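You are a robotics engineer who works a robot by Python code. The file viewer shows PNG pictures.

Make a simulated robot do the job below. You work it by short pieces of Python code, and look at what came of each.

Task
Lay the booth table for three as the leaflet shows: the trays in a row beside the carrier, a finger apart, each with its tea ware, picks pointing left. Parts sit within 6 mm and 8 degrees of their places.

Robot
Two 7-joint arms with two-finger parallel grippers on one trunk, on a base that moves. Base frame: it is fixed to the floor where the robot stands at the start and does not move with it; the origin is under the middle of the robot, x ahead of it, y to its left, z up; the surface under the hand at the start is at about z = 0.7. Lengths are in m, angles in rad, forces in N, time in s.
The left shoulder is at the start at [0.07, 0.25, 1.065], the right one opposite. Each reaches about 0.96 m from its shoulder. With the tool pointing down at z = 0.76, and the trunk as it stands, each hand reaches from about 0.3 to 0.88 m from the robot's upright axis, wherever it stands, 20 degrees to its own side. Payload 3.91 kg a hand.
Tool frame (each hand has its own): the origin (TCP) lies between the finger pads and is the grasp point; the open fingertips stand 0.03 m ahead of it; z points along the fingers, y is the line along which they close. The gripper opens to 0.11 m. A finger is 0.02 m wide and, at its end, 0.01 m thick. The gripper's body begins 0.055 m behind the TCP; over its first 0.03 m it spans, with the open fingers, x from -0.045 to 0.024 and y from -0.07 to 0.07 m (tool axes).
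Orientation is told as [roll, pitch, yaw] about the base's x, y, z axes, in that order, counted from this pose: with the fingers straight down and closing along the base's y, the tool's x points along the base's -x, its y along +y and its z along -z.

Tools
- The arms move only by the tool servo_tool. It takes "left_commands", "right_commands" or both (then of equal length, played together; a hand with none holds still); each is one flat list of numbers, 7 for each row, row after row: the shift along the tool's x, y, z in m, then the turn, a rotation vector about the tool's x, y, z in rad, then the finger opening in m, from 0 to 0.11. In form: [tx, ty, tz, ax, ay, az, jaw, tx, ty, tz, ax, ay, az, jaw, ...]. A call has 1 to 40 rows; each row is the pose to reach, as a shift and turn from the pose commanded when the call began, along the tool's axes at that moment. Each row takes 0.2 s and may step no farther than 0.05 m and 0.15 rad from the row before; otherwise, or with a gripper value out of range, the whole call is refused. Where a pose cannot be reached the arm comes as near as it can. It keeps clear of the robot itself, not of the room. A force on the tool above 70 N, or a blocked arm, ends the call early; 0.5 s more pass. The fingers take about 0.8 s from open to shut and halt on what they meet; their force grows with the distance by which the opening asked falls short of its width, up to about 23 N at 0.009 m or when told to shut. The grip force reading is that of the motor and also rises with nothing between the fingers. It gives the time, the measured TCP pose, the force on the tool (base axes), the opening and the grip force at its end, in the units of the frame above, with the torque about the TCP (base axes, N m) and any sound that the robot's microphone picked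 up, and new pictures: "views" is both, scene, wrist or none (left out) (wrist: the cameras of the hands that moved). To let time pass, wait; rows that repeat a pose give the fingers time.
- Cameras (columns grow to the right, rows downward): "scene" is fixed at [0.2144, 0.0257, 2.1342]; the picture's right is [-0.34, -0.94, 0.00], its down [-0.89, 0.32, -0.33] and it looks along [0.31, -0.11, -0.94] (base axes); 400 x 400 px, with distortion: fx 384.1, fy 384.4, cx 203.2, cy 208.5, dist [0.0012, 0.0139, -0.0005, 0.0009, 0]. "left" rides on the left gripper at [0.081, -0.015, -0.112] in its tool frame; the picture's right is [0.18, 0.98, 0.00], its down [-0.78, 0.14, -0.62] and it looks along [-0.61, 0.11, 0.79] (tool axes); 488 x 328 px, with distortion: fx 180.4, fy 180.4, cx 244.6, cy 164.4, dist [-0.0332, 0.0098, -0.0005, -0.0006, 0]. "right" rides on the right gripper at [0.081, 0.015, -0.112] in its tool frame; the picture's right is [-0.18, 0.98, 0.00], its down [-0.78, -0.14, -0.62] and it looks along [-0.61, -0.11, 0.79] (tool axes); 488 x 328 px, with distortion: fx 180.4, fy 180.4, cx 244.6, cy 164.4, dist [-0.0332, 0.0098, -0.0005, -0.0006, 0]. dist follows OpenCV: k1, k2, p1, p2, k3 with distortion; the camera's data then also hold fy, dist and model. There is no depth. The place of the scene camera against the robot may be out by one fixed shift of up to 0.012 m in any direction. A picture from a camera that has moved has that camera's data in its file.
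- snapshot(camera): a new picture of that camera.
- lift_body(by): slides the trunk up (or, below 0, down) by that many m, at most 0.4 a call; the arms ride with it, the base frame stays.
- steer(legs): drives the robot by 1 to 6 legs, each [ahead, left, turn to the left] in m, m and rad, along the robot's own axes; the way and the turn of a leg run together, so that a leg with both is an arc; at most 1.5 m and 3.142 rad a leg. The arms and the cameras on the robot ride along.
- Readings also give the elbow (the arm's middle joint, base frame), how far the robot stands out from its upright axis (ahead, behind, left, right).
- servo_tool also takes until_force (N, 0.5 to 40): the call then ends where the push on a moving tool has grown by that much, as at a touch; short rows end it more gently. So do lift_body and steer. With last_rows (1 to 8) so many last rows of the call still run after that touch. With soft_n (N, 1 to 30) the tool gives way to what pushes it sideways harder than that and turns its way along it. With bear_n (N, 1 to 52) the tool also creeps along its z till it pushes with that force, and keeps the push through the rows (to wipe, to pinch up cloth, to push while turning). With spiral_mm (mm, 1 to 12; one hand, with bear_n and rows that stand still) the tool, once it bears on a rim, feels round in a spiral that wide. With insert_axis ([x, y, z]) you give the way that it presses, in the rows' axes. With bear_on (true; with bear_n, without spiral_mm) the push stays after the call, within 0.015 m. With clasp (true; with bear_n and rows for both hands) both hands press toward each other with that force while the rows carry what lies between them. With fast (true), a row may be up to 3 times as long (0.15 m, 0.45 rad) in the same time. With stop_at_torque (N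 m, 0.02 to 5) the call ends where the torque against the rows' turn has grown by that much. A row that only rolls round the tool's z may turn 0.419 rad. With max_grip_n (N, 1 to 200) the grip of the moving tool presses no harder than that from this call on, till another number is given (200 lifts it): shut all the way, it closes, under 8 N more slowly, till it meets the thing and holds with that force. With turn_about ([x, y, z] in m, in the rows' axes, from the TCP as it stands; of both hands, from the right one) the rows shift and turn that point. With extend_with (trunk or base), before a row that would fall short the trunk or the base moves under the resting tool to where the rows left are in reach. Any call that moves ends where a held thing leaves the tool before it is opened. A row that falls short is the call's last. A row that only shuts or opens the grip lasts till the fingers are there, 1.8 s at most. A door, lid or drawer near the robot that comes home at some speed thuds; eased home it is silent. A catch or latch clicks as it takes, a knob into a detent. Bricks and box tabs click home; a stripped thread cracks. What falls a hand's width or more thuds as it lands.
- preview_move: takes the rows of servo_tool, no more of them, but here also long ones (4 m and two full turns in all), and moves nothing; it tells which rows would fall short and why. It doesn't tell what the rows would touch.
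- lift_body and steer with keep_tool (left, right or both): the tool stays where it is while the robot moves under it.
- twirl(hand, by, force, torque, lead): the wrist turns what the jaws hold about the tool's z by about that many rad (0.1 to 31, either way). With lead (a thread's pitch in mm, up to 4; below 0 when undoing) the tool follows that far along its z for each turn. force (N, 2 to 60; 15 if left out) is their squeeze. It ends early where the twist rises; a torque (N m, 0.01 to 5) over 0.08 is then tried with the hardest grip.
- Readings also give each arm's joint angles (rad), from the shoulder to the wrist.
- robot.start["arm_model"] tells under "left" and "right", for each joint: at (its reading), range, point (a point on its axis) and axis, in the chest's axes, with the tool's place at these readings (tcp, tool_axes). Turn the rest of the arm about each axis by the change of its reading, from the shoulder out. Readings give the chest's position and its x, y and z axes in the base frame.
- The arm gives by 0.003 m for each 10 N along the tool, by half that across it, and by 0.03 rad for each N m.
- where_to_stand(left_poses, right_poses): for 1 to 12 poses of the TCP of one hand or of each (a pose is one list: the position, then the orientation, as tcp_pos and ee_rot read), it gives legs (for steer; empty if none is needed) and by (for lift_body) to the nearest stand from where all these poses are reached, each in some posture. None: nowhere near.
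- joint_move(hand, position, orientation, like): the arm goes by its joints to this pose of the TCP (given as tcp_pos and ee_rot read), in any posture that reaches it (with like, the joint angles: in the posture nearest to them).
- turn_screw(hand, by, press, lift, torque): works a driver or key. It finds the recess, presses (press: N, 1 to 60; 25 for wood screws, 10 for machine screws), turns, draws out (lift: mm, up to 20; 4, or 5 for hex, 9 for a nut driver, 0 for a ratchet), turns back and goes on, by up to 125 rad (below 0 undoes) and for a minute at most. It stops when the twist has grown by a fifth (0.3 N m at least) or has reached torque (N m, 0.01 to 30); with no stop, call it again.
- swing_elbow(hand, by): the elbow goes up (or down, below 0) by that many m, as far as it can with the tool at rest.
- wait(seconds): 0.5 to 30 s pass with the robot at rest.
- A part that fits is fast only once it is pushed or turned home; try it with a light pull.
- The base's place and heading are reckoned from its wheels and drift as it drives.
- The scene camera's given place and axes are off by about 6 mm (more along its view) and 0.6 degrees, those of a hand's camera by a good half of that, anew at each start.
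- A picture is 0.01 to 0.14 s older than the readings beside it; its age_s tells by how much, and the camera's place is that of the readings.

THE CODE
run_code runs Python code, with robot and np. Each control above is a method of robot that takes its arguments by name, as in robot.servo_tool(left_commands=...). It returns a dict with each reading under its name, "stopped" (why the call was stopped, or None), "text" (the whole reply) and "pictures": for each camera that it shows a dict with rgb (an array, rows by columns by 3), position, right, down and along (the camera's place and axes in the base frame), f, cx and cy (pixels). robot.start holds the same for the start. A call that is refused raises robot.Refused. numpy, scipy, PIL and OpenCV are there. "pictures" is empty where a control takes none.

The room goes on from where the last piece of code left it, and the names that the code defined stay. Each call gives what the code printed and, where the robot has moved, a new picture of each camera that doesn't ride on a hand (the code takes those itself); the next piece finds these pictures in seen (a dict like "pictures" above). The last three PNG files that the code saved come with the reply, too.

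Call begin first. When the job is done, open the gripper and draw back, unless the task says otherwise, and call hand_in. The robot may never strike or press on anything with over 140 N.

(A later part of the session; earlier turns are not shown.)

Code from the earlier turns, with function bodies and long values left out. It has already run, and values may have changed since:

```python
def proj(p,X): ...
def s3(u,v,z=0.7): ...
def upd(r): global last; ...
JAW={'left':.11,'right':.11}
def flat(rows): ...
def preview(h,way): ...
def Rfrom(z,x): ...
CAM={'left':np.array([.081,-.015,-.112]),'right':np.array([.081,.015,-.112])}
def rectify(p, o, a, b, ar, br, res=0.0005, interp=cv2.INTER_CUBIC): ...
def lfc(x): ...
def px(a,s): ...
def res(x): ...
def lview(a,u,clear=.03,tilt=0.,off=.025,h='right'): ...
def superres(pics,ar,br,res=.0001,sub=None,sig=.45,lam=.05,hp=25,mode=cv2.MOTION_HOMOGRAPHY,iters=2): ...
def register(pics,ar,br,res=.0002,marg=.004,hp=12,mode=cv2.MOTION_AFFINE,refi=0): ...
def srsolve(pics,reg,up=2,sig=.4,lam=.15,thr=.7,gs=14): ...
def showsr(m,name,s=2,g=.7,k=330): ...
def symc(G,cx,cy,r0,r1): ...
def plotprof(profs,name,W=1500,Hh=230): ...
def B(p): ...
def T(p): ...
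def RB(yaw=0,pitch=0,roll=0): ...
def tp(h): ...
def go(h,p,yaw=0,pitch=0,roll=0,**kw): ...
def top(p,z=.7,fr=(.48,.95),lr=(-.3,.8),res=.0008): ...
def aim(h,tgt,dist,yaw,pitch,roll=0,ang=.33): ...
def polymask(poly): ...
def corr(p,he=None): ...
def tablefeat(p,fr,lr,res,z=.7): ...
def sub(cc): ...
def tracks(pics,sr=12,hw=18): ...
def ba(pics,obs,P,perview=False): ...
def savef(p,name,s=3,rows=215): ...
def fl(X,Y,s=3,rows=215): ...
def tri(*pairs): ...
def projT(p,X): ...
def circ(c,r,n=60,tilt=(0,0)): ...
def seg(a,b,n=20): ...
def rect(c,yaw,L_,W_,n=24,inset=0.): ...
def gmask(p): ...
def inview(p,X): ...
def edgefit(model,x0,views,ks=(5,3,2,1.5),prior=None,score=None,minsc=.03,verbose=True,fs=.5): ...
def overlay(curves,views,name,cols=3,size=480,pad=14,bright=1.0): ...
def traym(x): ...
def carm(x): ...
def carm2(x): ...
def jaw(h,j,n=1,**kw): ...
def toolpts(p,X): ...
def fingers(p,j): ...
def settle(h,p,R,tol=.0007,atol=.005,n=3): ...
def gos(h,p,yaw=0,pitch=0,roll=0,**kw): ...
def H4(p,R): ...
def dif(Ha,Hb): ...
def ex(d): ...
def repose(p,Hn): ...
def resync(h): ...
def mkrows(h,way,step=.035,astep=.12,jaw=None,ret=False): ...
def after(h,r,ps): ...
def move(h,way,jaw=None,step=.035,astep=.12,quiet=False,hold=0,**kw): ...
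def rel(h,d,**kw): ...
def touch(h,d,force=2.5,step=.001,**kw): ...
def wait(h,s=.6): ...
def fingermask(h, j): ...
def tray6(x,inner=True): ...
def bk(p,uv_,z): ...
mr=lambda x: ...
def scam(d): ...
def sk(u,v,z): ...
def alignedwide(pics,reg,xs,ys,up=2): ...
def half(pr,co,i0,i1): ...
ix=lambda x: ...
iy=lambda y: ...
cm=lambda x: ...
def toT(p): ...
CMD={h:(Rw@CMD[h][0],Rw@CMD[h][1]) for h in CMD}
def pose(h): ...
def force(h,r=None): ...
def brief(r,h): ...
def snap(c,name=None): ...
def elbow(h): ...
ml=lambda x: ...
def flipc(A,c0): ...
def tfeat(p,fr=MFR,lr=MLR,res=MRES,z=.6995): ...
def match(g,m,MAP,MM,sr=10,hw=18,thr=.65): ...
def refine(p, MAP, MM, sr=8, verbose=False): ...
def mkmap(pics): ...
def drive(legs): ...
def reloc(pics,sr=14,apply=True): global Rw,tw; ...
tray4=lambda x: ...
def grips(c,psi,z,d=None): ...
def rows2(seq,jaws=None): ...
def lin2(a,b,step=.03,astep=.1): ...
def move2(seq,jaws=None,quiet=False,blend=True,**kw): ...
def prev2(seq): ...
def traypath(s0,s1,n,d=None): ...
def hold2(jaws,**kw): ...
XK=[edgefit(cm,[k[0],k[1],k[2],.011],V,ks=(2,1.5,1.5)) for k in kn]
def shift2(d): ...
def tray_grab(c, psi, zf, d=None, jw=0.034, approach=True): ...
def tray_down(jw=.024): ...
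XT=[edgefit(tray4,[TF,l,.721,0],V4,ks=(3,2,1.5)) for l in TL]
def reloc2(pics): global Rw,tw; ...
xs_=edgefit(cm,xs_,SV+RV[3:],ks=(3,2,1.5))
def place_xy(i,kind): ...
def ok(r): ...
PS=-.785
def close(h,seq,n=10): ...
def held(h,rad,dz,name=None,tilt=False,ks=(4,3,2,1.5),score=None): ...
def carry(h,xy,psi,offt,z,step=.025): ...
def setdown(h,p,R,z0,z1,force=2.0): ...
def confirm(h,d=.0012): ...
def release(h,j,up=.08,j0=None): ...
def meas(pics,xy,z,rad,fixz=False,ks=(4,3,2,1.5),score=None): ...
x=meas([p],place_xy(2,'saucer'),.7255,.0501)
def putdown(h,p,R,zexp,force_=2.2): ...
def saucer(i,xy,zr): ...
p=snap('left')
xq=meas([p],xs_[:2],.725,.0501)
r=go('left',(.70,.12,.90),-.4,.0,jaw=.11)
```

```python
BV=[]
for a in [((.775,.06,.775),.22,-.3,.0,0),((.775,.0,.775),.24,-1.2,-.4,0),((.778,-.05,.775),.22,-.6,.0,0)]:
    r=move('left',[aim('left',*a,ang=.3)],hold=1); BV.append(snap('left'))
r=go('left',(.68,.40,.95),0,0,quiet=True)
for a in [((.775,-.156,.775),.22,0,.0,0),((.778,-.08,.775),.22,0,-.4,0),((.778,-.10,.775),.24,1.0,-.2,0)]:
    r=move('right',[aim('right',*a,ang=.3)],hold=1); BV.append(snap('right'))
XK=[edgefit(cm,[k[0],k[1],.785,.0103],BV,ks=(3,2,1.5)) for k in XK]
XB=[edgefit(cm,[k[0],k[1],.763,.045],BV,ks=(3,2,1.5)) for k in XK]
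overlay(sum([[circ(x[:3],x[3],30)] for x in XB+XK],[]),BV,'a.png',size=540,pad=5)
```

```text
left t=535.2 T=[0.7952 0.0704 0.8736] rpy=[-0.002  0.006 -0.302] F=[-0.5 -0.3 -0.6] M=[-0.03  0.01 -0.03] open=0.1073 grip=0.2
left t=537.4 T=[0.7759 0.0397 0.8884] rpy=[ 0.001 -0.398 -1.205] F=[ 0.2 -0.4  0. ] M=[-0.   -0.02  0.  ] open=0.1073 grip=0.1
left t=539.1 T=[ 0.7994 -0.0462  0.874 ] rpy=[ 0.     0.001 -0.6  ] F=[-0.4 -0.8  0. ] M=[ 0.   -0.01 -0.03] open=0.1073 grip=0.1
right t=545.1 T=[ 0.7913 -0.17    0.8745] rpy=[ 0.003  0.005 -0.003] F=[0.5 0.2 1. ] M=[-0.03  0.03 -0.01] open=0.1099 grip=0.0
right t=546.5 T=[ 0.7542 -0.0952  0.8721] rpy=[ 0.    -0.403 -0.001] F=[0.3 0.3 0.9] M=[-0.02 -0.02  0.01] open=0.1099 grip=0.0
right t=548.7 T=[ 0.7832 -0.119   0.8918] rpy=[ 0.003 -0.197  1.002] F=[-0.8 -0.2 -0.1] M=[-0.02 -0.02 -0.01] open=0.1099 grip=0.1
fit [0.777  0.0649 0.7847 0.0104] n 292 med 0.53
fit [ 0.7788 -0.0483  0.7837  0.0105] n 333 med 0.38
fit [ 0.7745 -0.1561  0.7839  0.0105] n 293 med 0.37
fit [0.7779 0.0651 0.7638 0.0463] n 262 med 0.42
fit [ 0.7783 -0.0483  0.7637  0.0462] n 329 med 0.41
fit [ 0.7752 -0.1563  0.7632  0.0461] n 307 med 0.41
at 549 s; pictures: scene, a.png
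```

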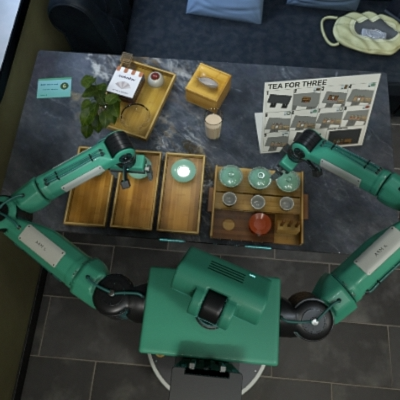

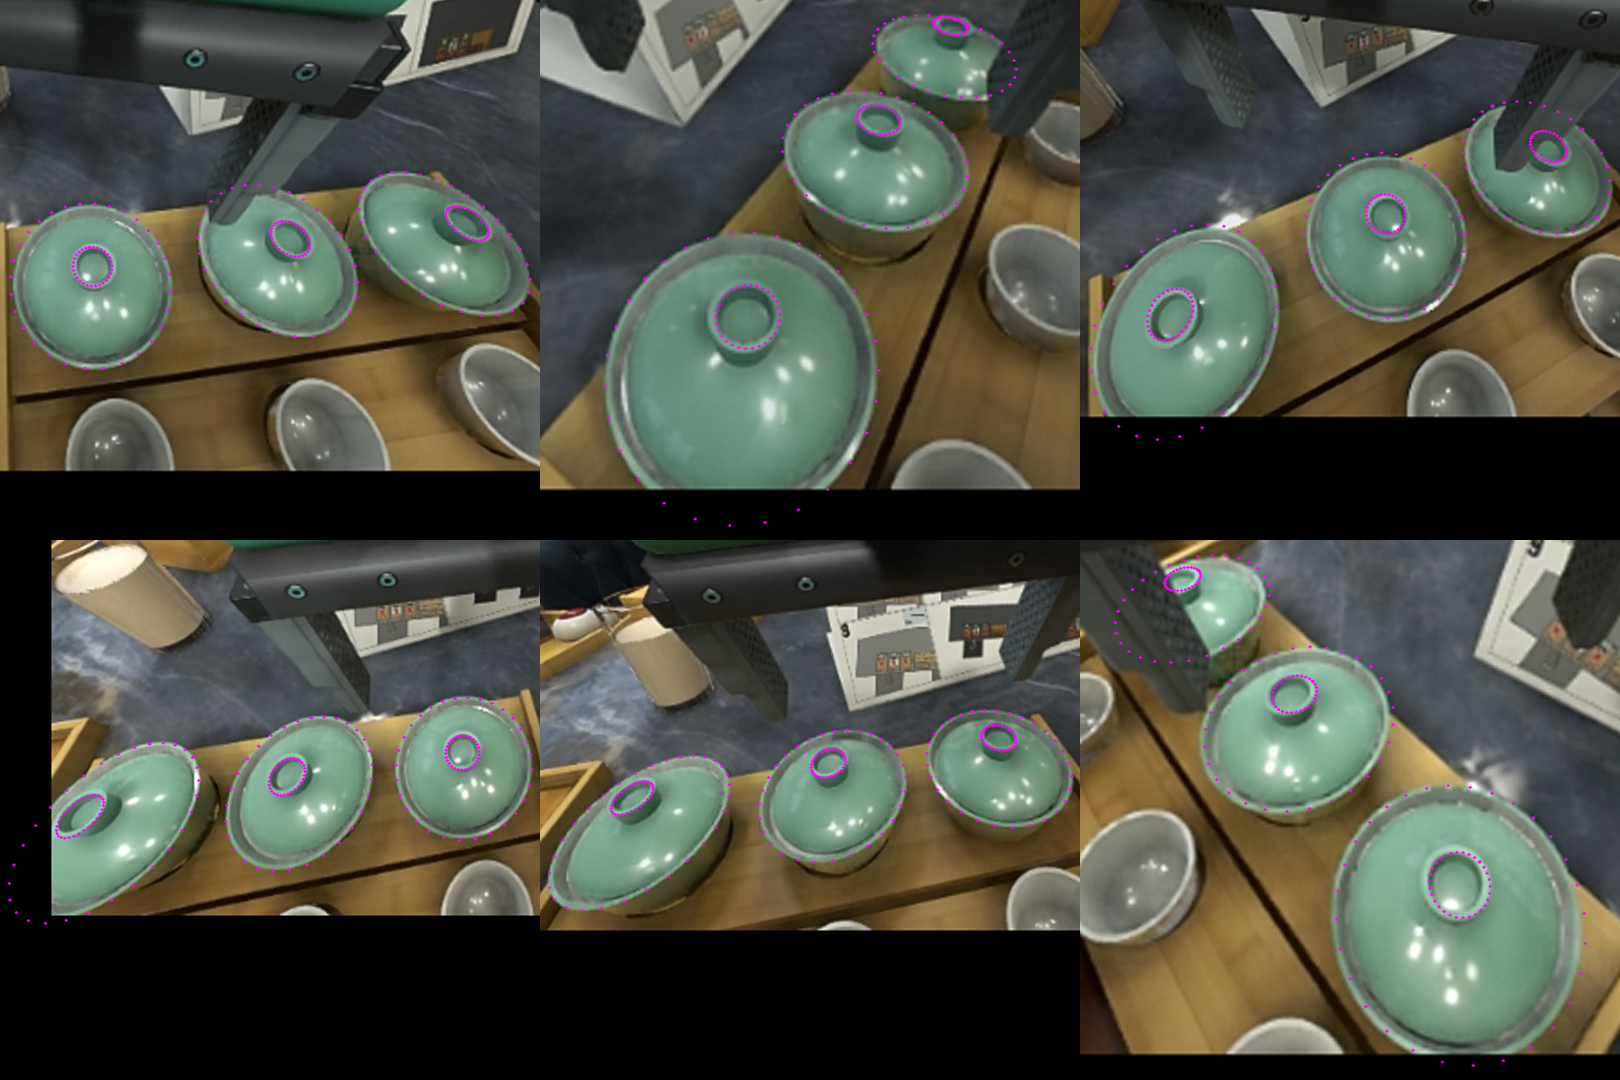

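```python
def lidpick(h,xy,ztop,psi,jw=.044):
    r=go(h,(xy[0],xy[1],.87),psi,jaw=jw,quiet=True); ok(r)
    r=go(h,(xy[0],xy[1],ztop+.038),psi,step=.02,quiet=True); ok(r)
    r=go(h,(xy[0],xy[1],ztop+.0232),psi,step=.0012,until_force=3); ok(r)
    pb=snap(h)
    r=close(h,[.038,.032,.027,.023,.018,.014,.014,.014],9); assert .019<r[h+'_opening']<.028
    r=rel(h,(0,0,.010),step=.002,quiet=True); r=rel(h,(0,0,.05),step=.012)
    return pb
pb=lidpick('right',XK[2][:2],.784,0.2)
savef(pb,'a.png',2.5); savef(snap('right'),'b.png',2.5)
```

```text
right t=554.5 T=[ 0.7733 -0.1561  0.8067] rpy=[ 0.002 -0.001  0.196] F=[ 0.4 -0.1 -0.1] M=[-0.   -0.01  0.  ] open=0.0443 grip=0.0
right t=557.3 T=[ 0.7727 -0.156   0.8062] rpy=[ 0.    -0.003  0.196] F=[ 0.2 -0.5 -0.6] M=[-0.    0.01  0.01] open=0.0225 grip=8.1
right t=560.1 T=[ 0.7742 -0.1571  0.8677] rpy=[ 0.    -0.003  0.196] F=[-0.3 -0.3 -0.1] M=[0. 0. 0.] open=0.0225 grip=8.6
at 560 s; pictures: scene, a.png, b.png
```

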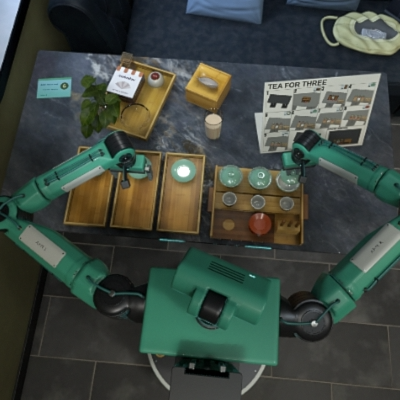

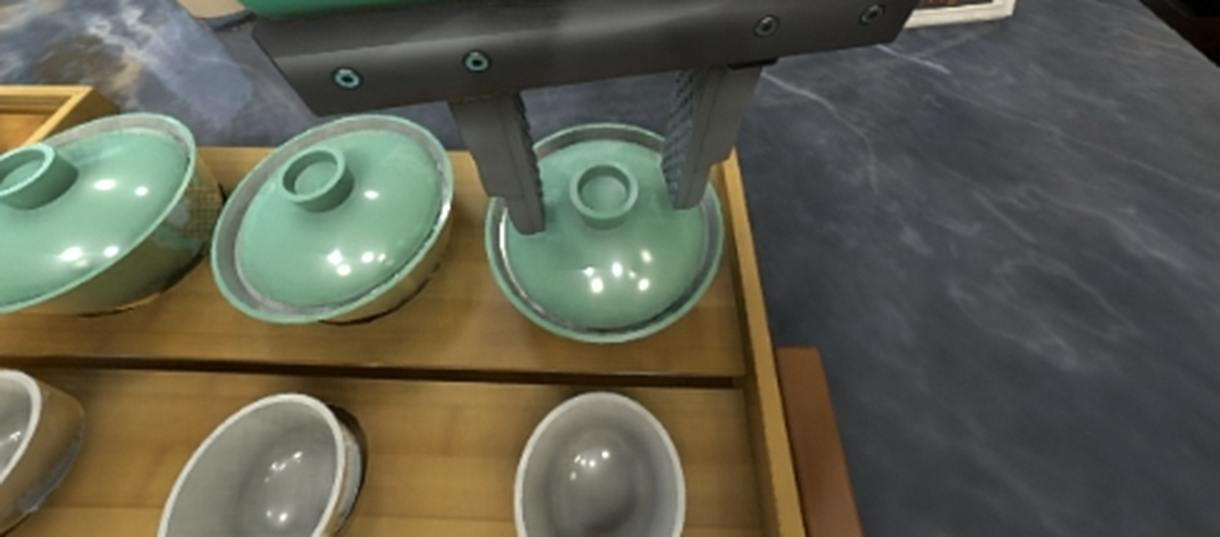

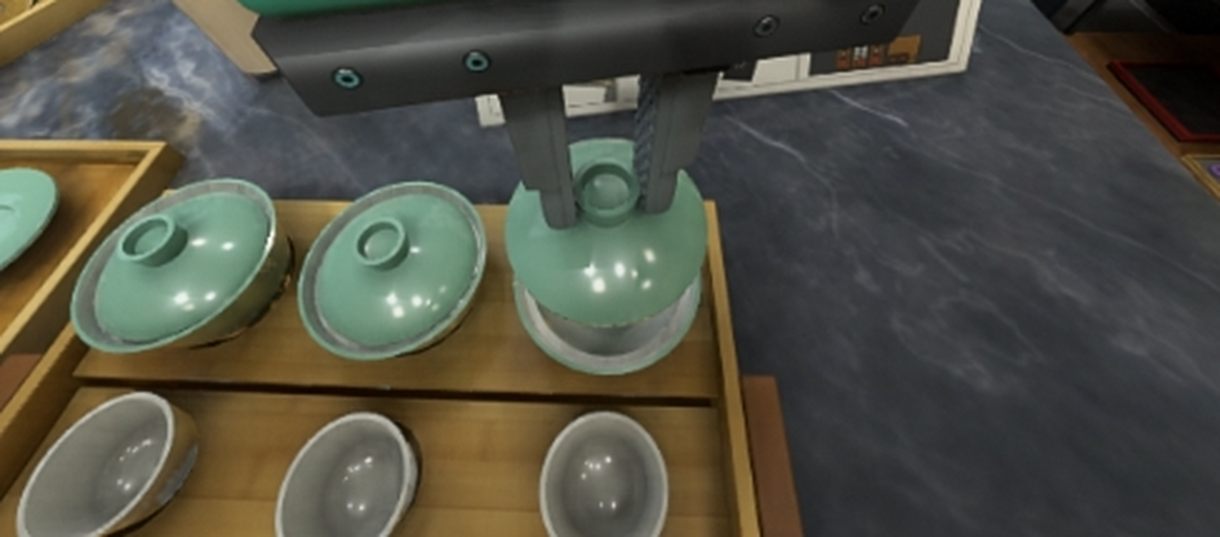

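```python
r=go('left',(.66,.58,.95),0,0,quiet=True)
PARK=[np.array([.665,XT[i][1]]) for i in range(3)]
r=go('right',(.76,.10,.868),.2,step=.025,quiet=True); ok(r)
p,R=carry('right',PARK[0],.2,np.zeros(3),.868)
r=setdown('right',p,R,.768,.745,2.2)
fz=confirm('right'); savef(snap('right'),'a.png',2.5)
```

```text
right t=574.9 T=[0.6648 0.2518 0.756 ] rpy=[-0.001  0.     0.203] F=[0.5 1.2 0.1] M=[-0.01  0.    0.01] open=0.0225 grip=8.7 STOP:stopped in row 21 (right hand): the force on the tool changed by as much as was asked; the comm
confirm Fz 2.6999999999999997 z 0.7543999999999998
at 576 s; pictures: scene, a.png
```

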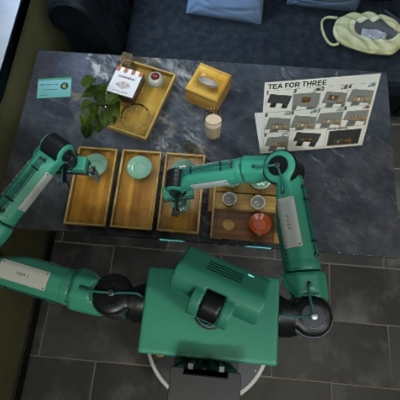

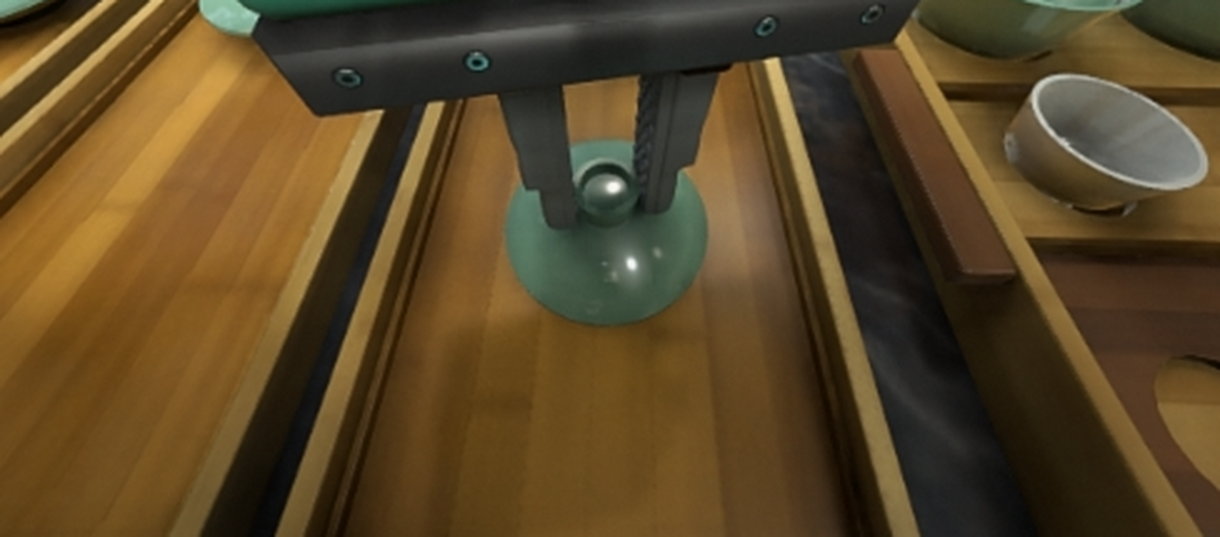

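```python
r=rel('right',(0,0,.0008),quiet=True); release('right',.044,.12)
r=go('right',(.64,-.30,.96),0,0,jaw=.11,quiet=True); ok(r)
for k,i,psi in((0,2,-.3),(1,1,-.5)):
    pb=lidpick('left',XK[k][:2],.784,psi)
    p,R=carry('left',PARK[i],psi,np.zeros(3),.868)
    putdown('left',p,R,.7555); release('left',.044,.12)
BV=[]
JAW['left']=.11
for a in [((.775,.06,.765),.22,-.3,.0,0),((.778,-.04,.765),.22,-.6,.0,0),((.775,.0,.765),.24,-1.4,-.7,0)]:
    r=move('left',[aim('left',*a,ang=.3)],hold=1,quiet=True); BV.append(snap('left'))
savef(BV[-1],'a.png')
```

```text
left t=592.1 T=[0.7764 0.0633 0.8081] rpy=[-0.001 -0.002 -0.299] F=[-0.2  0.6 -0.2] M=[-0.03  0.02 -0.02] open=0.0443 grip=0.0
left t=594.5 T=[0.7754 0.0645 0.8082] rpy=[-0.003  0.002 -0.299] F=[ 0.1 -0.9  0.3] M=[ 0.03 -0.01 -0.02] open=0.0224 grip=7.5
left t=597.2 T=[0.775  0.0657 0.8667] rpy=[-0.005  0.002 -0.299] F=[ 0.6  0.6 -0.8] M=[0.05 0.02 0.03] open=0.0224 grip=7.2
left t=607.9 T=[0.666  0.6092 0.7561] rpy=[ 0.002 -0.004 -0.301] F=[ 0.2 -0.  -0.2] M=[-0.06  0.04  0.01] open=0.0224 grip=8.0 STOP:stopped in row 11 (left hand): the force on the tool changed by as much as was asked; the comma
confirm Fz 2.3999999999999995 z 0.7559999999999999
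left t=622.1 T=[ 0.7786 -0.0488  0.8066] rpy=[-0.001  0.002 -0.499] F=[-0.2  0.  -0.6] M=[ 0.02 -0.02  0.01] open=0.0442 grip=0.0
left t=624.9 T=[ 0.7786 -0.0491  0.8066] rpy=[ 0.003  0.002 -0.5  ] F=[0.5 0.6 0.3] M=[-0.03 -0.01 -0.01] open=0.0226 grip=8.8
left t=627.7 T=[ 0.7787 -0.0476  0.8691] rpy=[ 0.001  0.004 -0.5  ] F=[ 0.8  0.2 -0.2] M=[-0.03  0.01  0.03] open=0.0226 grip=8.2
left t=638.0 T=[0.6641 0.429  0.7547] rpy=[ 0.003 -0.003 -0.5  ] F=[-0.  -0.2  0.1] M=[-0.03 -0.01 -0.01] open=0.0226 grip=9.1 STOP:stopped in row 12 (left hand): the force on the tool changed by as much as was asked; the comma
confirm Fz 1.8999999999999997 z 0.7545999999999999
at 650 s; pictures: scene, a.png
```

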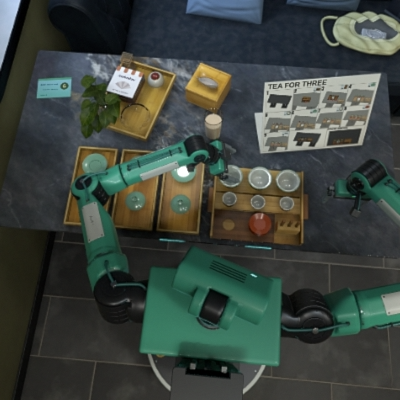

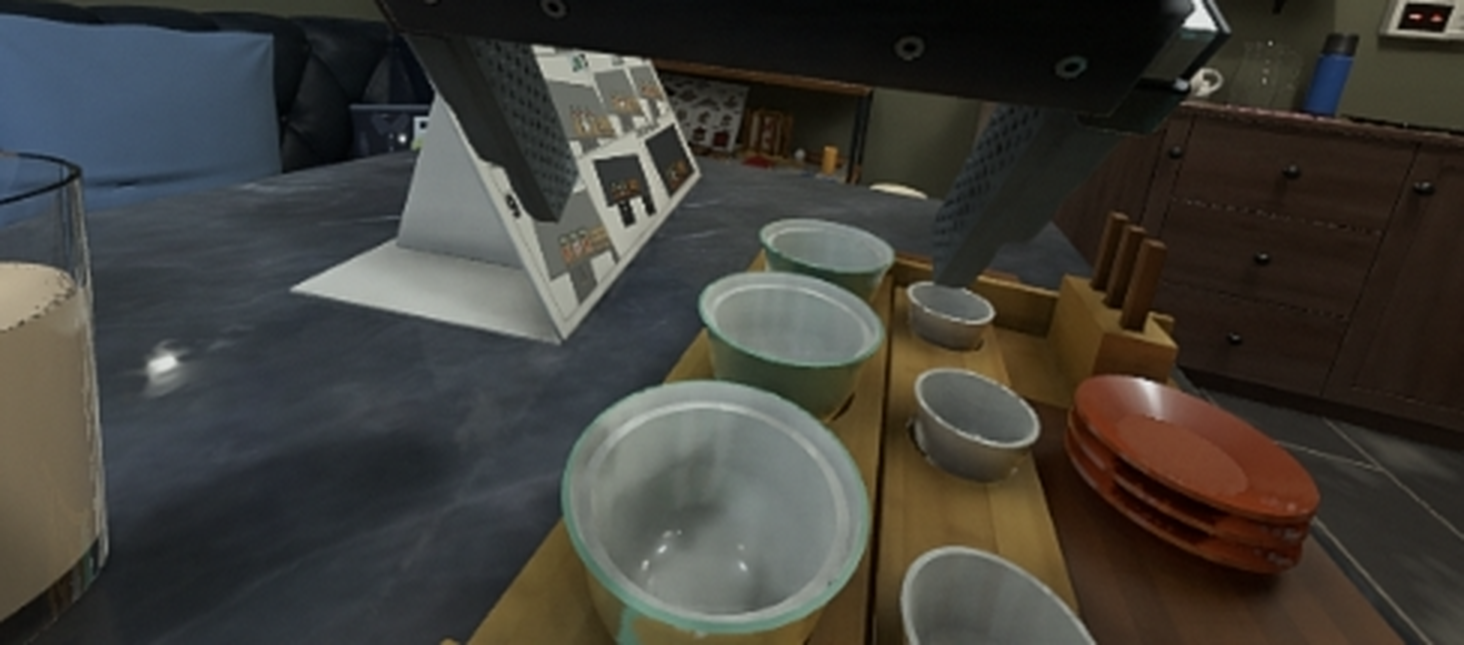

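```python
XB=[edgefit(cm,x,BV,ks=(3,2,1.5)) for x in XB]
def bowlpick(h,xy,psi,zr=.7635):
    r=go(h,(xy[0],xy[1],.88),psi,jaw=.106,quiet=True); ok(r)
    r=go(h,(xy[0],xy[1],zr+.045),psi,step=.02,quiet=True,hold=1); ok(r)
    x=meas([snap(h)],xy,zr,.046,ks=(3,2,1.5)); xy=(np.array(xy)+x[:2])/2; assert np.linalg.norm(x[:2]-xy)<.003
    r=go(h,(xy[0],xy[1],zr+.020),psi,step=.0015,until_force=3); ok(r)
    r=close(h,[.101,.097,.093,.089,.084,.078,.078,.078],10); assert .086<r[h+'_opening']<.095
    r=rel(h,(0,0,.024),step=.002); r=rel(h,(0,0,.056),step=.012,quiet=True)
    return held(h,.046,.020,'a.png',tilt=True)
off=bowlpick('left',XB[0][:2],PS); r=wait('left')
```

```text
fit [0.7766 0.0649 0.7641 0.0458] n 163 med 0.26
fit [ 0.777  -0.047   0.7643  0.0456] n 162 med 0.24
fit [ 0.774  -0.1521  0.7648  0.0452] n 164 med 0.26
fit [0.7764 0.0649 0.7641 0.046 ] n 58 med 0.08
left t=657.5 T=[0.7767 0.0644 0.7838] rpy=[ 0.002  0.003 -0.787] F=[-0.7  0.1  0.1] M=[-0.02 -0.01  0.01] open=0.1053 grip=0.2
left t=660.0 T=[0.7776 0.0637 0.7837] rpy=[ 0.005 -0.003 -0.788] F=[ 1.8 -0.2  2.9] M=[-0.03 -0.05 -0.02] open=0.0892 grip=9.1
left t=662.7 T=[0.7757 0.0629 0.8085] rpy=[ 0.001  0.    -0.785] F=[-0.1  0.  -0.2] M=[-0.03  0.02  0.  ] open=0.0892 grip=8.4
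held offset (T axes) [-0.0007  0.0019 -0.0199] tool [0.0018 0.0009 0.0199] tilt [ 0.0036 -0.0026]
left t=664.8 T=[0.7765 0.0644 0.8635] rpy=[ 0.001  0.    -0.785] F=[-0.1 -0.4 -1.2] M=[ 0.02 -0.02 -0.01] open=0.0892 grip=9.1
at 665 s; pictures: scene, a.png
```

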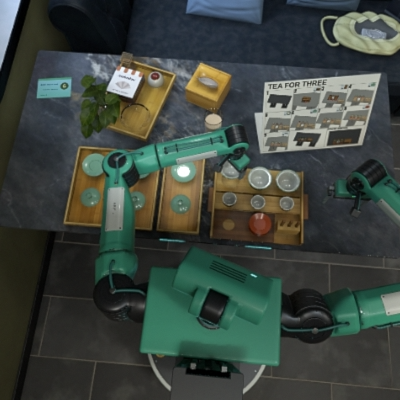

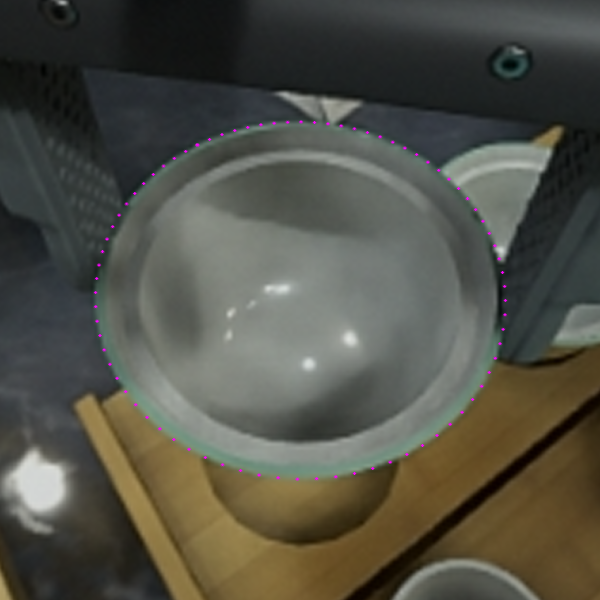

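```python
SAU=[np.array([.8008,.2517]),np.array([.8007,.4307]),np.array([.7994,.6103])]
o=np.array([off[0],.0004,off[2]])
p,R=carry('left',SAU[2],-.3,o,.8635); off2=held('left',.046,.020,tilt=True)
r=setdown('left',p,R,.808,.784,2.2); fz=confirm('left')
savef(snap('left'),'a.png',2.5)
```

```text
held offset (T axes) [ 0.0012  0.0004 -0.0225] tool [-0.001   0.0007  0.0225] tilt [-0.0542 -0.0584]
left t=674.1 T=[0.8015 0.6109 0.8003] rpy=[ 0.004 -0.004 -0.305] F=[ 0.5  0.  -0.2] M=[-0.   -0.02 -0.03] open=0.0887 grip=8.9 STOP:stopped in row 13 (left hand): the force on the tool changed by as much as was asked; the comma
confirm Fz 0.39999999999999997 z 0.8002999999999999
at 675 s; pictures: scene, a.png
```

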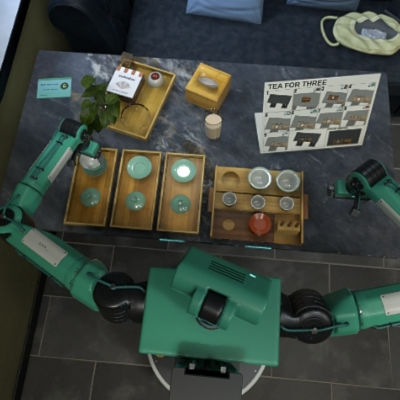

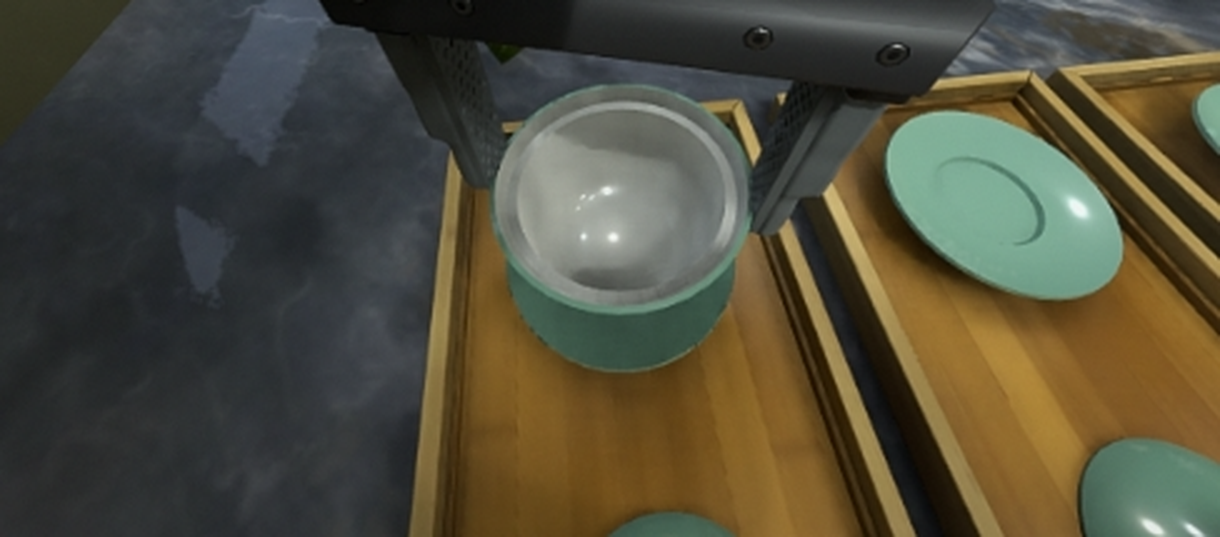

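```python
p=snap('left')
mt=lambda x:[circ(x[:3],.046,80,x[3:5])]
x0=np.r_[p['tcp']-[0,0,.021],0,0]
xb=edgefit(mt,x0,[p],ks=(3,2,1.5),prior=lambda x:(x-x0)/np.r_[.004,.004,.002,.1,.1]*.3)
arc=lambda x:[circ(np.r_[x[:2],.7253],.0501,80)[22:54]]
xsau=edgefit(arc,SAU[2],[p],ks=(3,2,1.5))
overlay(mt(xb)+arc(xsau),[p],'a.png',cols=1,size=800)
a=((.80,.61,.745),.42,1.2,-.9,0); pp,RR=aim('right',*a,ang=.25); print(pp,pp+RR@CAM['right'],preview('right',[((.66,0,.96),RB(.6,-.4)),(pp,RR)]))
```

```text
fit [ 0.8007  0.6124  0.7751  0.016  -0.1054] n 55 med 0.19
fit [0.797  0.6122] n 31 med 0.16
[0.7251 0.376  0.9104] [0.6611 0.2527 0.9166] every row is in reach
at 675 s; pictures: scene, a.png
```

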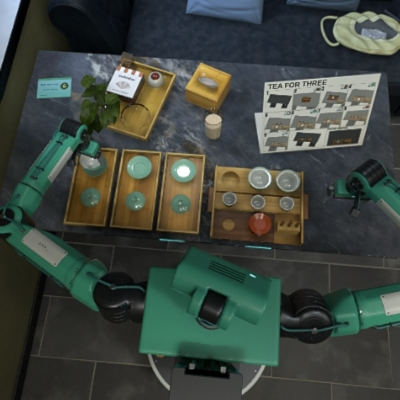

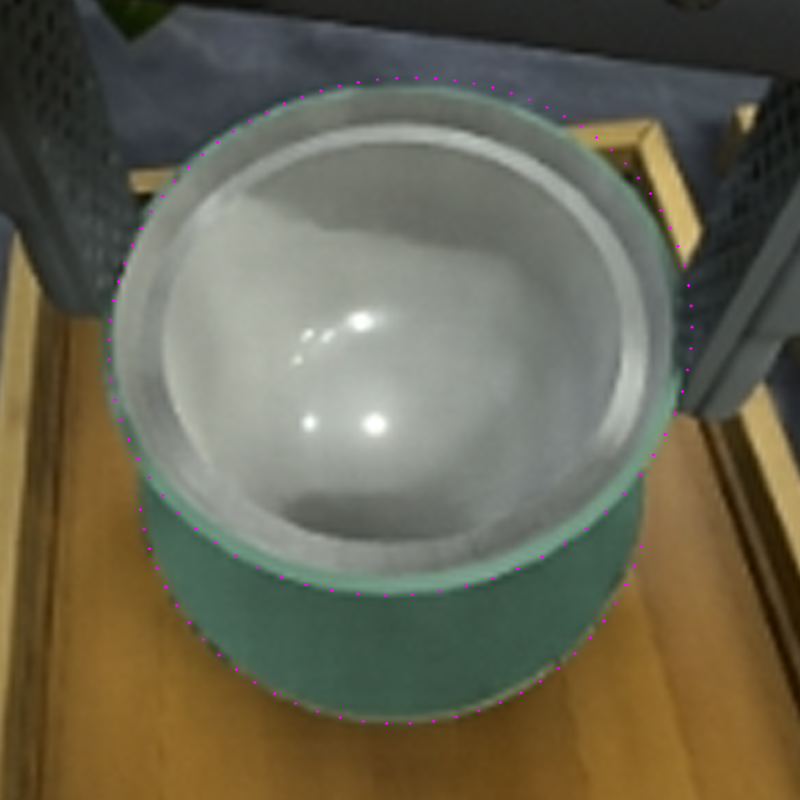

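```python
a=((.80,.61,.745),.36,1.2,-1.05,0); pp,RR=aim('right',*a,ang=.22); print(pp,pp+RR@CAM['right'])
r=move('right',[((.66,0,.96),RB(.6,-.4)),(pp+[0,0,.05],RR),(pp,RR)],hold=1)
q=snap('right')
xb=edgefit(mt,np.r_[.801,.611,.778,0,0],[p,q],ks=(4,3,2,1.5))
xs2=meas([q],SAU[2],.7253,.0501)
overlay([circ(xb[:3],.046,30,xb[3:5]),circ(np.r_[SAU[2],.7253],.0501,30)],[p,q],'a.png',cols=2,size=760)
```

```text
[0.7392 0.4122 0.8662] [0.6754 0.2895 0.8517]
right t=680.4 T=[0.739  0.4108 0.8654] rpy=[-0.004 -1.052  1.204] F=[-0.1  0.6 -0.6] M=[ 0.02 -0.   -0.03] open=0.1093 grip=0.1
fit [ 0.7996  0.613   0.7775 -0.0336 -0.0384] n 134 med 0.28
fit [0.7966 0.6046 0.7289 0.0501] n 58 med 0.38
at 680 s; pictures: scene, a.png
```

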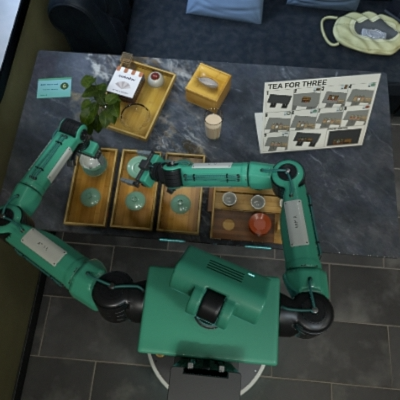

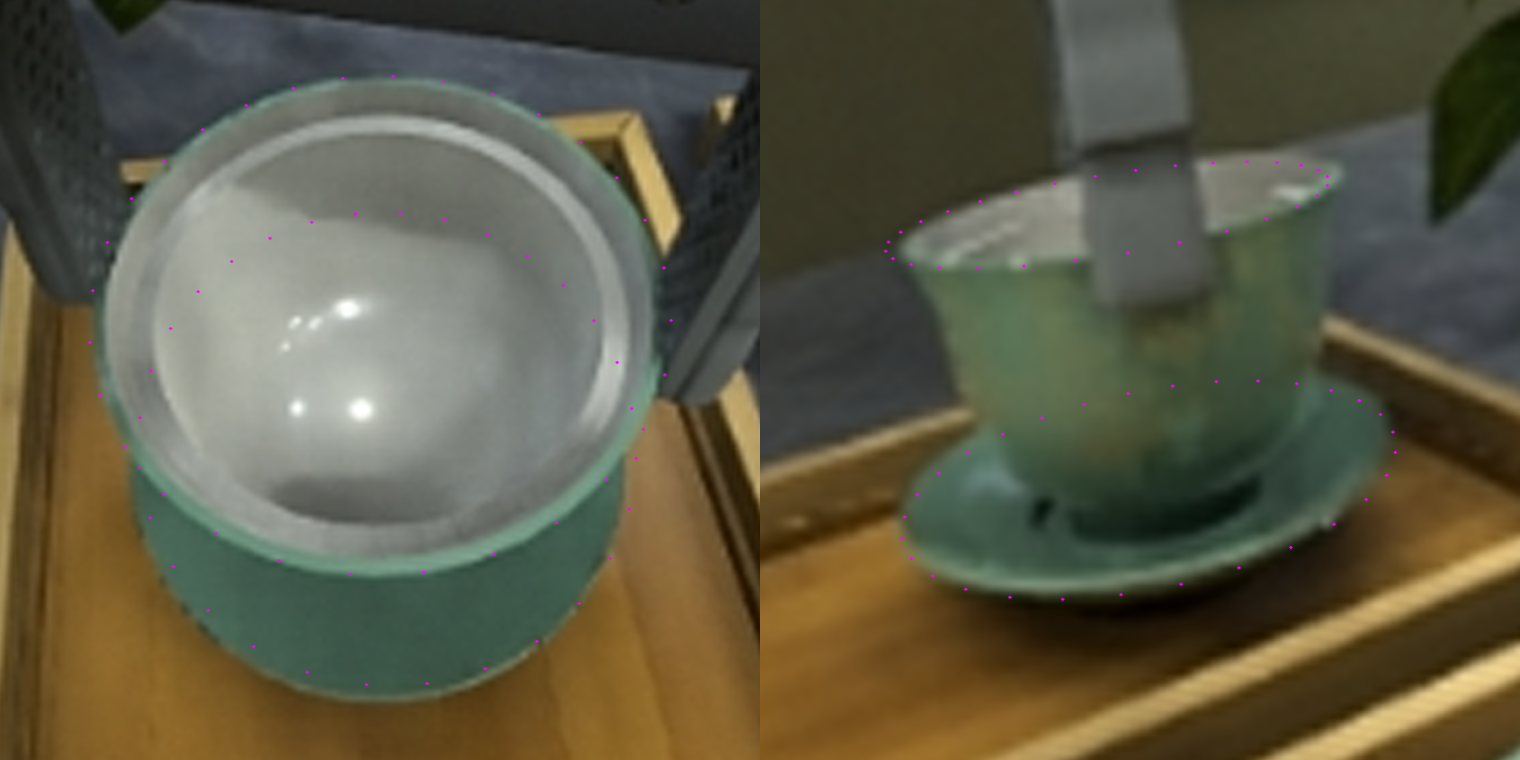

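```python
r=rel('left',(0,0,.004),step=.001,quiet=True)
r=rel('left',(-.0028,0,0),step=.001,hold=1)
r=touch('left',(0,0,-.012),force=2.6,step=.0006); fz=confirm('left')
p=snap('left');q=snap('right')
mt=lambda x:[circ(x[:3],.0453,80,x[3:5])]
xb=edgefit(mt,np.r_[.800,.611,.776,0,0],[p,q],ks=(4,3,2,1.5))
overlay([circ(xb[:3],.0453,30,xb[3:5]),circ(np.r_[SAU[2],.7253],.0501,30)],[p,q],'a.png',cols=2,size=760)
```

```text
left t=682.9 T=[0.7984 0.6108 0.8037] rpy=[ 0.002 -0.004 -0.305] F=[ 0.2  0.5 -0.7] M=[-0.01  0.   -0.02] open=0.0887 grip=8.4
left t=684.9 T=[0.798  0.6099 0.7994] rpy=[ 0.002 -0.004 -0.305] F=[-0.6  0.5 -0.4] M=[-0.02  0.01 -0.01] open=0.0887 grip=8.7 STOP:stopped in row 7 (left hand): the force on the tool changed by as much as was asked; the comman
confirm Fz 0.29999999999999993 z 0.7991999999999999
fit [ 0.7972  0.6114  0.7782 -0.0004 -0.0371] n 136 med 0.23
at 686 s; pictures: scene, a.png
```

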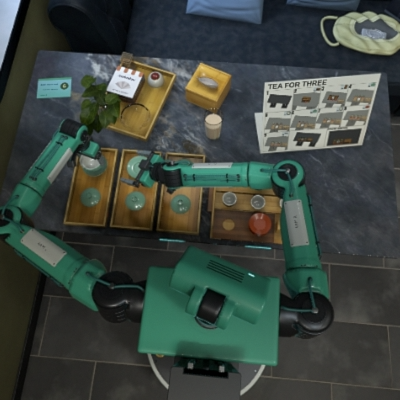

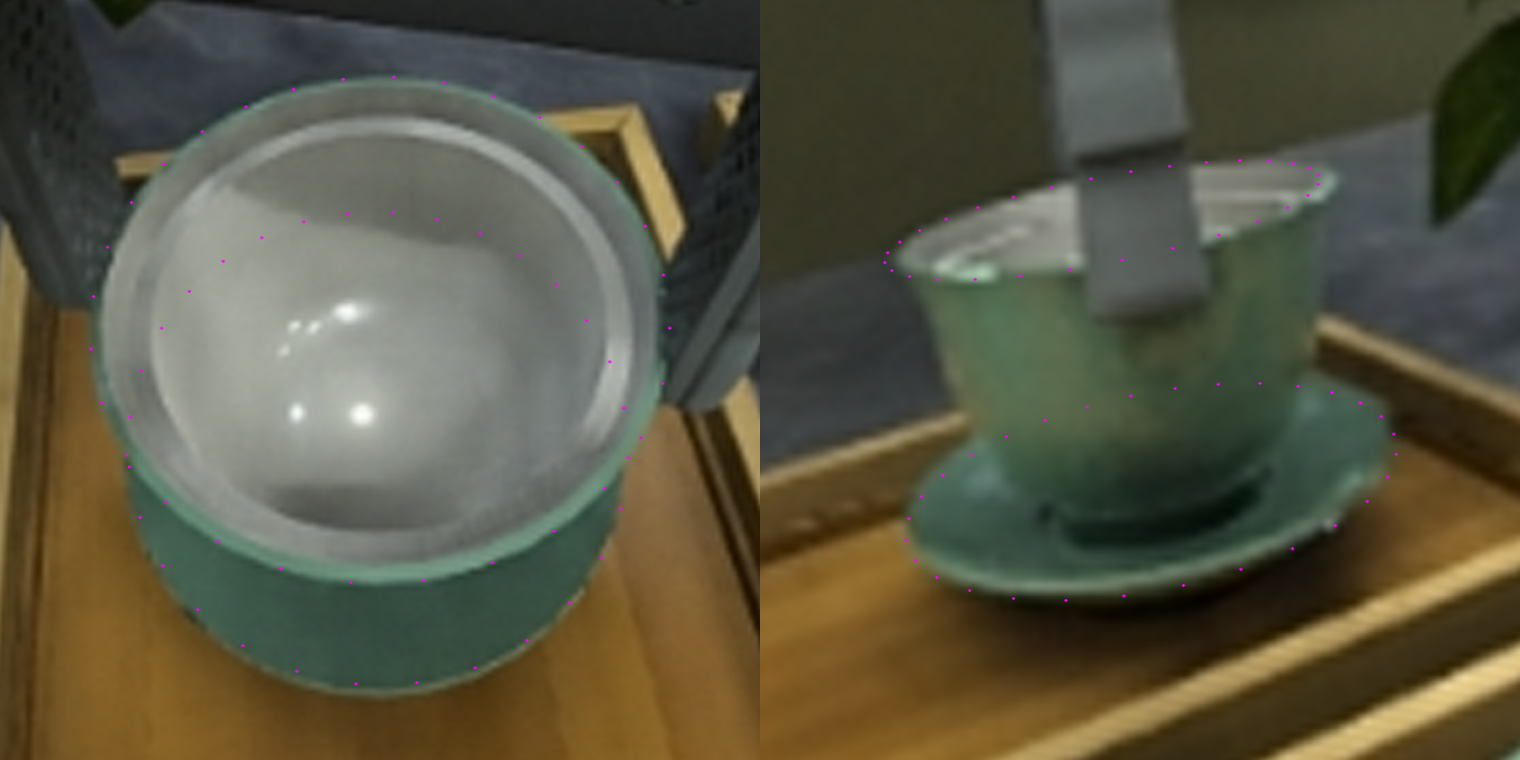

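```python
fz=confirm('left'); fz=confirm('left',.0008)
r=rel('left',(0,0,.0008),quiet=True); release('left',.104,.08)
p=snap('left');q=snap('right')
xb=edgefit(mt,np.r_[.799,.611,.776,0,0],[p,q],ks=(4,3,2,1.5))
overlay([circ(xb[:3],.0453,30,xb[3:5]),circ(np.r_[SAU[2],.7253],.0501,30)],[p,q],'a.png',cols=2,size=760)
```

```text
confirm Fz 2.6999999999999997 z 0.7991999999999999
confirm Fz 5.3999999999999995 z 0.7990999999999999
fit [0.7977 0.6087 0.7773 0.012  0.0045] n 160 med 0.25
at 692 s; pictures: scene, a.png
```

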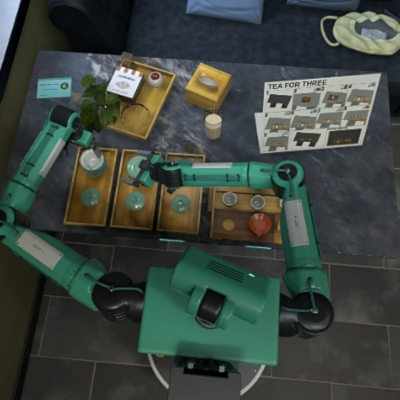

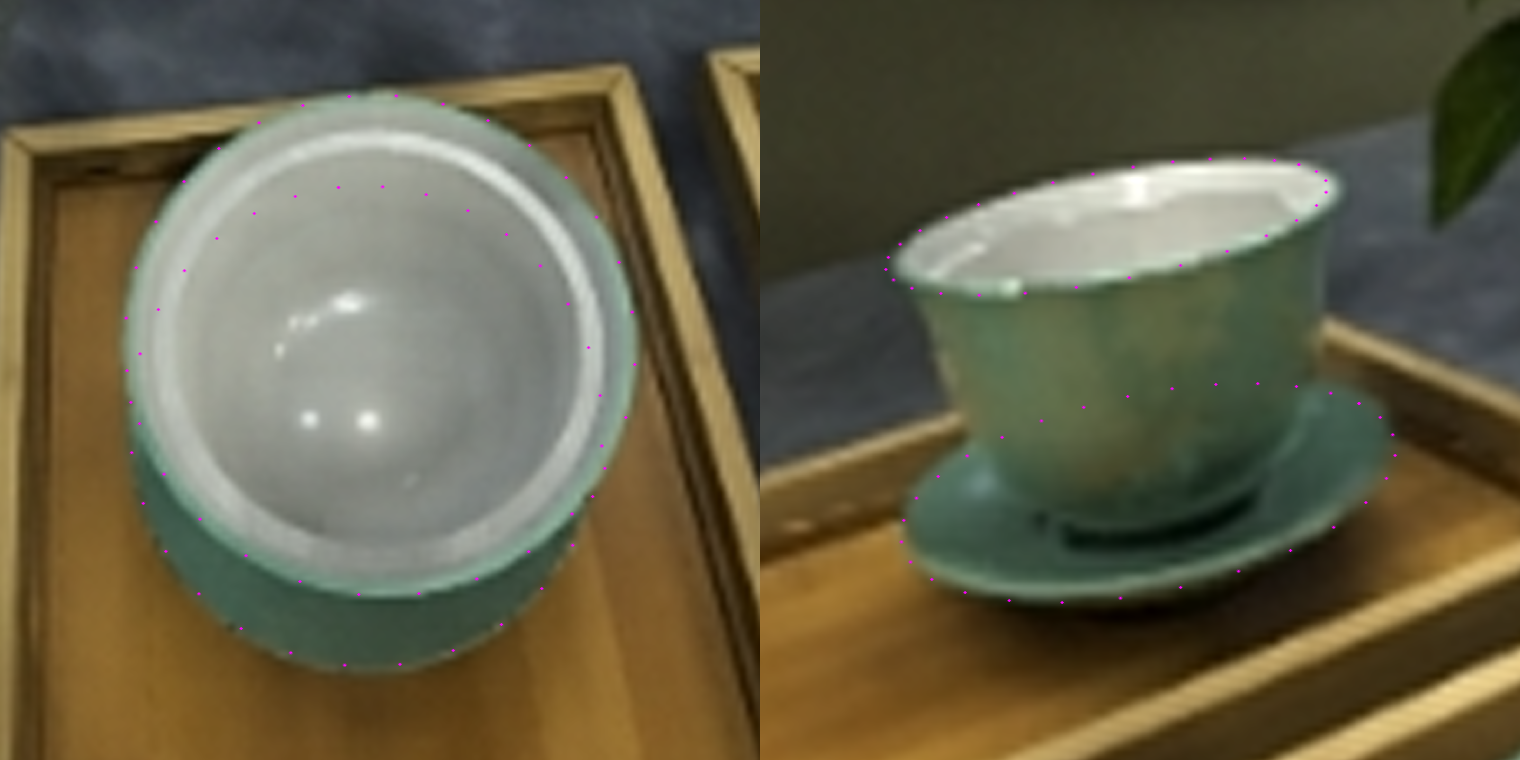

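```python
r=move('right',[(CMD['right'][0]+[0,0,.08],None),((.66,-.05,.97),RB(.3,-.2)),((.64,-.32,.96),RB())],quiet=True); ok(r)
def bowlpick(h,xy,psi,zr=.7642):
    r=go(h,(xy[0],xy[1],.88),psi,jaw=.106,quiet=True); ok(r)
    r=go(h,(xy[0],xy[1],zr+.045),psi,step=.02,quiet=True,hold=1); ok(r)
    x=meas([snap(h)],xy,zr,.0458,ks=(3,2,1.5)); xy=(np.array(xy)+2*x[:2])/3; assert np.linalg.norm(x[:2]-xy)<.003
    r=go(h,(xy[0],xy[1],zr+.019),psi,step=.0015,until_force=3); ok(r)
    r=close(h,[.101,.097,.093,.089,.084,.078,.078,.078],14); assert .086<r[h+'_opening']<.095
    r=rel(h,(0,0,.024),step=.002,quiet=True); r=rel(h,(0,0,.056),step=.012,quiet=True)
    return held(h,.0456,.019,'a.png',tilt=True)
def bowlput(h,i,psi,off):
    o=np.array([off[0]*.7,0,off[2]])
    p,R=carry(h,SAU[i],psi,o,.8635,step=.02); off2=held(h,.0456,.019,tilt=True)
    putdown(h,p,R,.7775+off[2],2.6); fz=confirm(h,.0015); rel(h,(0,0,.0008),quiet=True)
    release(h,.104,.08)
    p=snap(h); x0=np.r_[SAU[i],.777,0,0]; xb=edgefit(mt,x0,[p],ks=(4,3,2,1.5),prior=lambda x:np.r_[(x[2]-.777)*1e3,x[3:]*3]); print('err',(xb[:2]-SAU[i])*1000)
    overlay([circ(xb[:3],.0453,30,xb[3:5]),circ(np.r_[SAU[i],.7253],.0501,30)],[p],'b.png',cols=1,size=600)
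off=bowlpick('left',XB[1][:2],PS)
bowlput('left',1,-.4,off)
```

```text
fit [ 0.7757 -0.047   0.764   0.0458] n 57 med 0.03
left t=708.6 T=[ 0.7775 -0.0464  0.7842] rpy=[-0.001  0.001 -0.784] F=[-0.3 -0.6  0.5] M=[ 0.03  0.   -0.03] open=0.1056 grip=0.1
left t=710.7 T=[ 0.7772 -0.0465  0.7847] rpy=[ 0.004  0.004 -0.784] F=[ 0.6  0.3 -0.2] M=[0.   0.01 0.03] open=0.089 grip=12.3
held offset (T axes) [-0.001   0.0016 -0.0194] tool [0.0018 0.0003 0.0194] tilt [ 0.0022 -0.0153]
held offset (T axes) [-0.0001 -0.0001 -0.0187] tool [ 0.0001 -0.0001  0.0187] tilt [ 0.0139 -0.0258]
left t=726.0 T=[0.8016 0.4299 0.7962] rpy=[-0.002 -0.004 -0.4  ] F=[ 0.3 -0.2  0.6] M=[0.04 0.02 0.01] open=0.089 grip=11.8 STOP:stopped in row 14 (left hand): the force on the tool changed by as much as was asked; the comma
confirm Fz 2.3999999999999995 z 0.7960999999999999
confirm Fz 4.099999999999999 z 0.7957999999999998
fit [ 0.8013  0.4297  0.7785 -0.0057 -0.0067] n 82 med 0.1
err [ 0.6219 -1.0123]
at 733 s; pictures: scene, a.png, b.png
```

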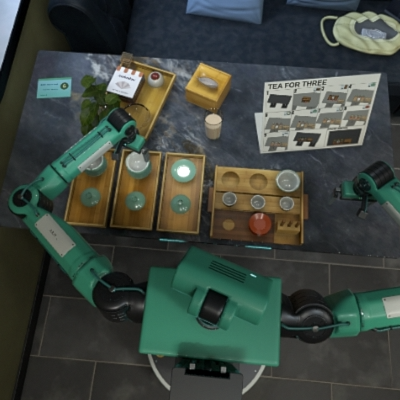

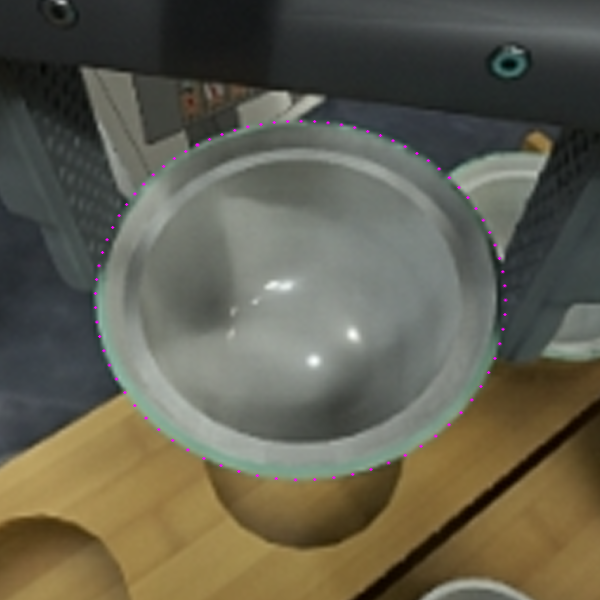

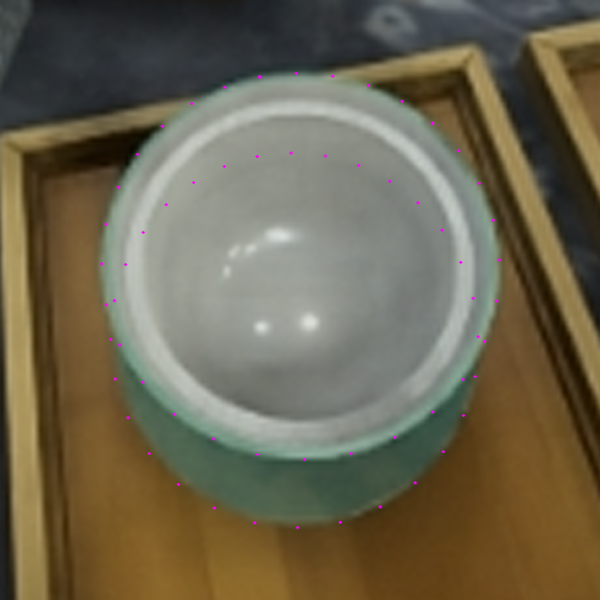

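```python
r=go('left',(.68,.58,.95),0,0,quiet=True); ok(r)
off=bowlpick('right',(.7748,-.1555),.3)
bowlput('right',0,.3,off)
```

```text
fit [ 0.7738 -0.1561  0.766   0.0458] n 61 med 0.11
right t=742.0 T=[ 0.7743 -0.1553  0.7807] rpy=[-0.005 -0.001  0.3  ] F=[ 0.  -0.5 -0.4] M=[-0.   -0.01 -0.02] open=0.1063 grip=0.1
right t=744.1 T=[ 0.775  -0.1555  0.781 ] rpy=[0.001 0.002 0.303] F=[ 0.2 -1.   2.1] M=[0.   0.01 0.  ] open=0.0895 grip=12.3
held offset (T axes) [ 0.0019 -0.001  -0.0147] tool [-0.0015 -0.0015  0.0146] tilt [-0.0216  0.0085]
held offset (T axes) [ 0.0009  0.0002 -0.0169] tool [-0.0009 -0.0001  0.0169] tilt [ 0.0078 -0.0037]
right t=757.4 T=[0.7978 0.2495 0.7932] rpy=[ 0.006 -0.001  0.302] F=[0.2 0.8 0.9] M=[ 0.06  0.05 -0.04] open=0.0894 grip=12.9 STOP:stopped in row 11 (right hand): the force on the tool changed by as much as was asked; the comm
confirm Fz 2.5999999999999996 z 0.7930999999999999
confirm Fz 4.8999999999999995 z 0.7930999999999999
fit [ 0.7983  0.2516  0.7788  0.0085 -0.0087] n 82 med 0.11
err [-2.5355 -0.1412]
at 764 s; pictures: scene, a.png, b.png
```

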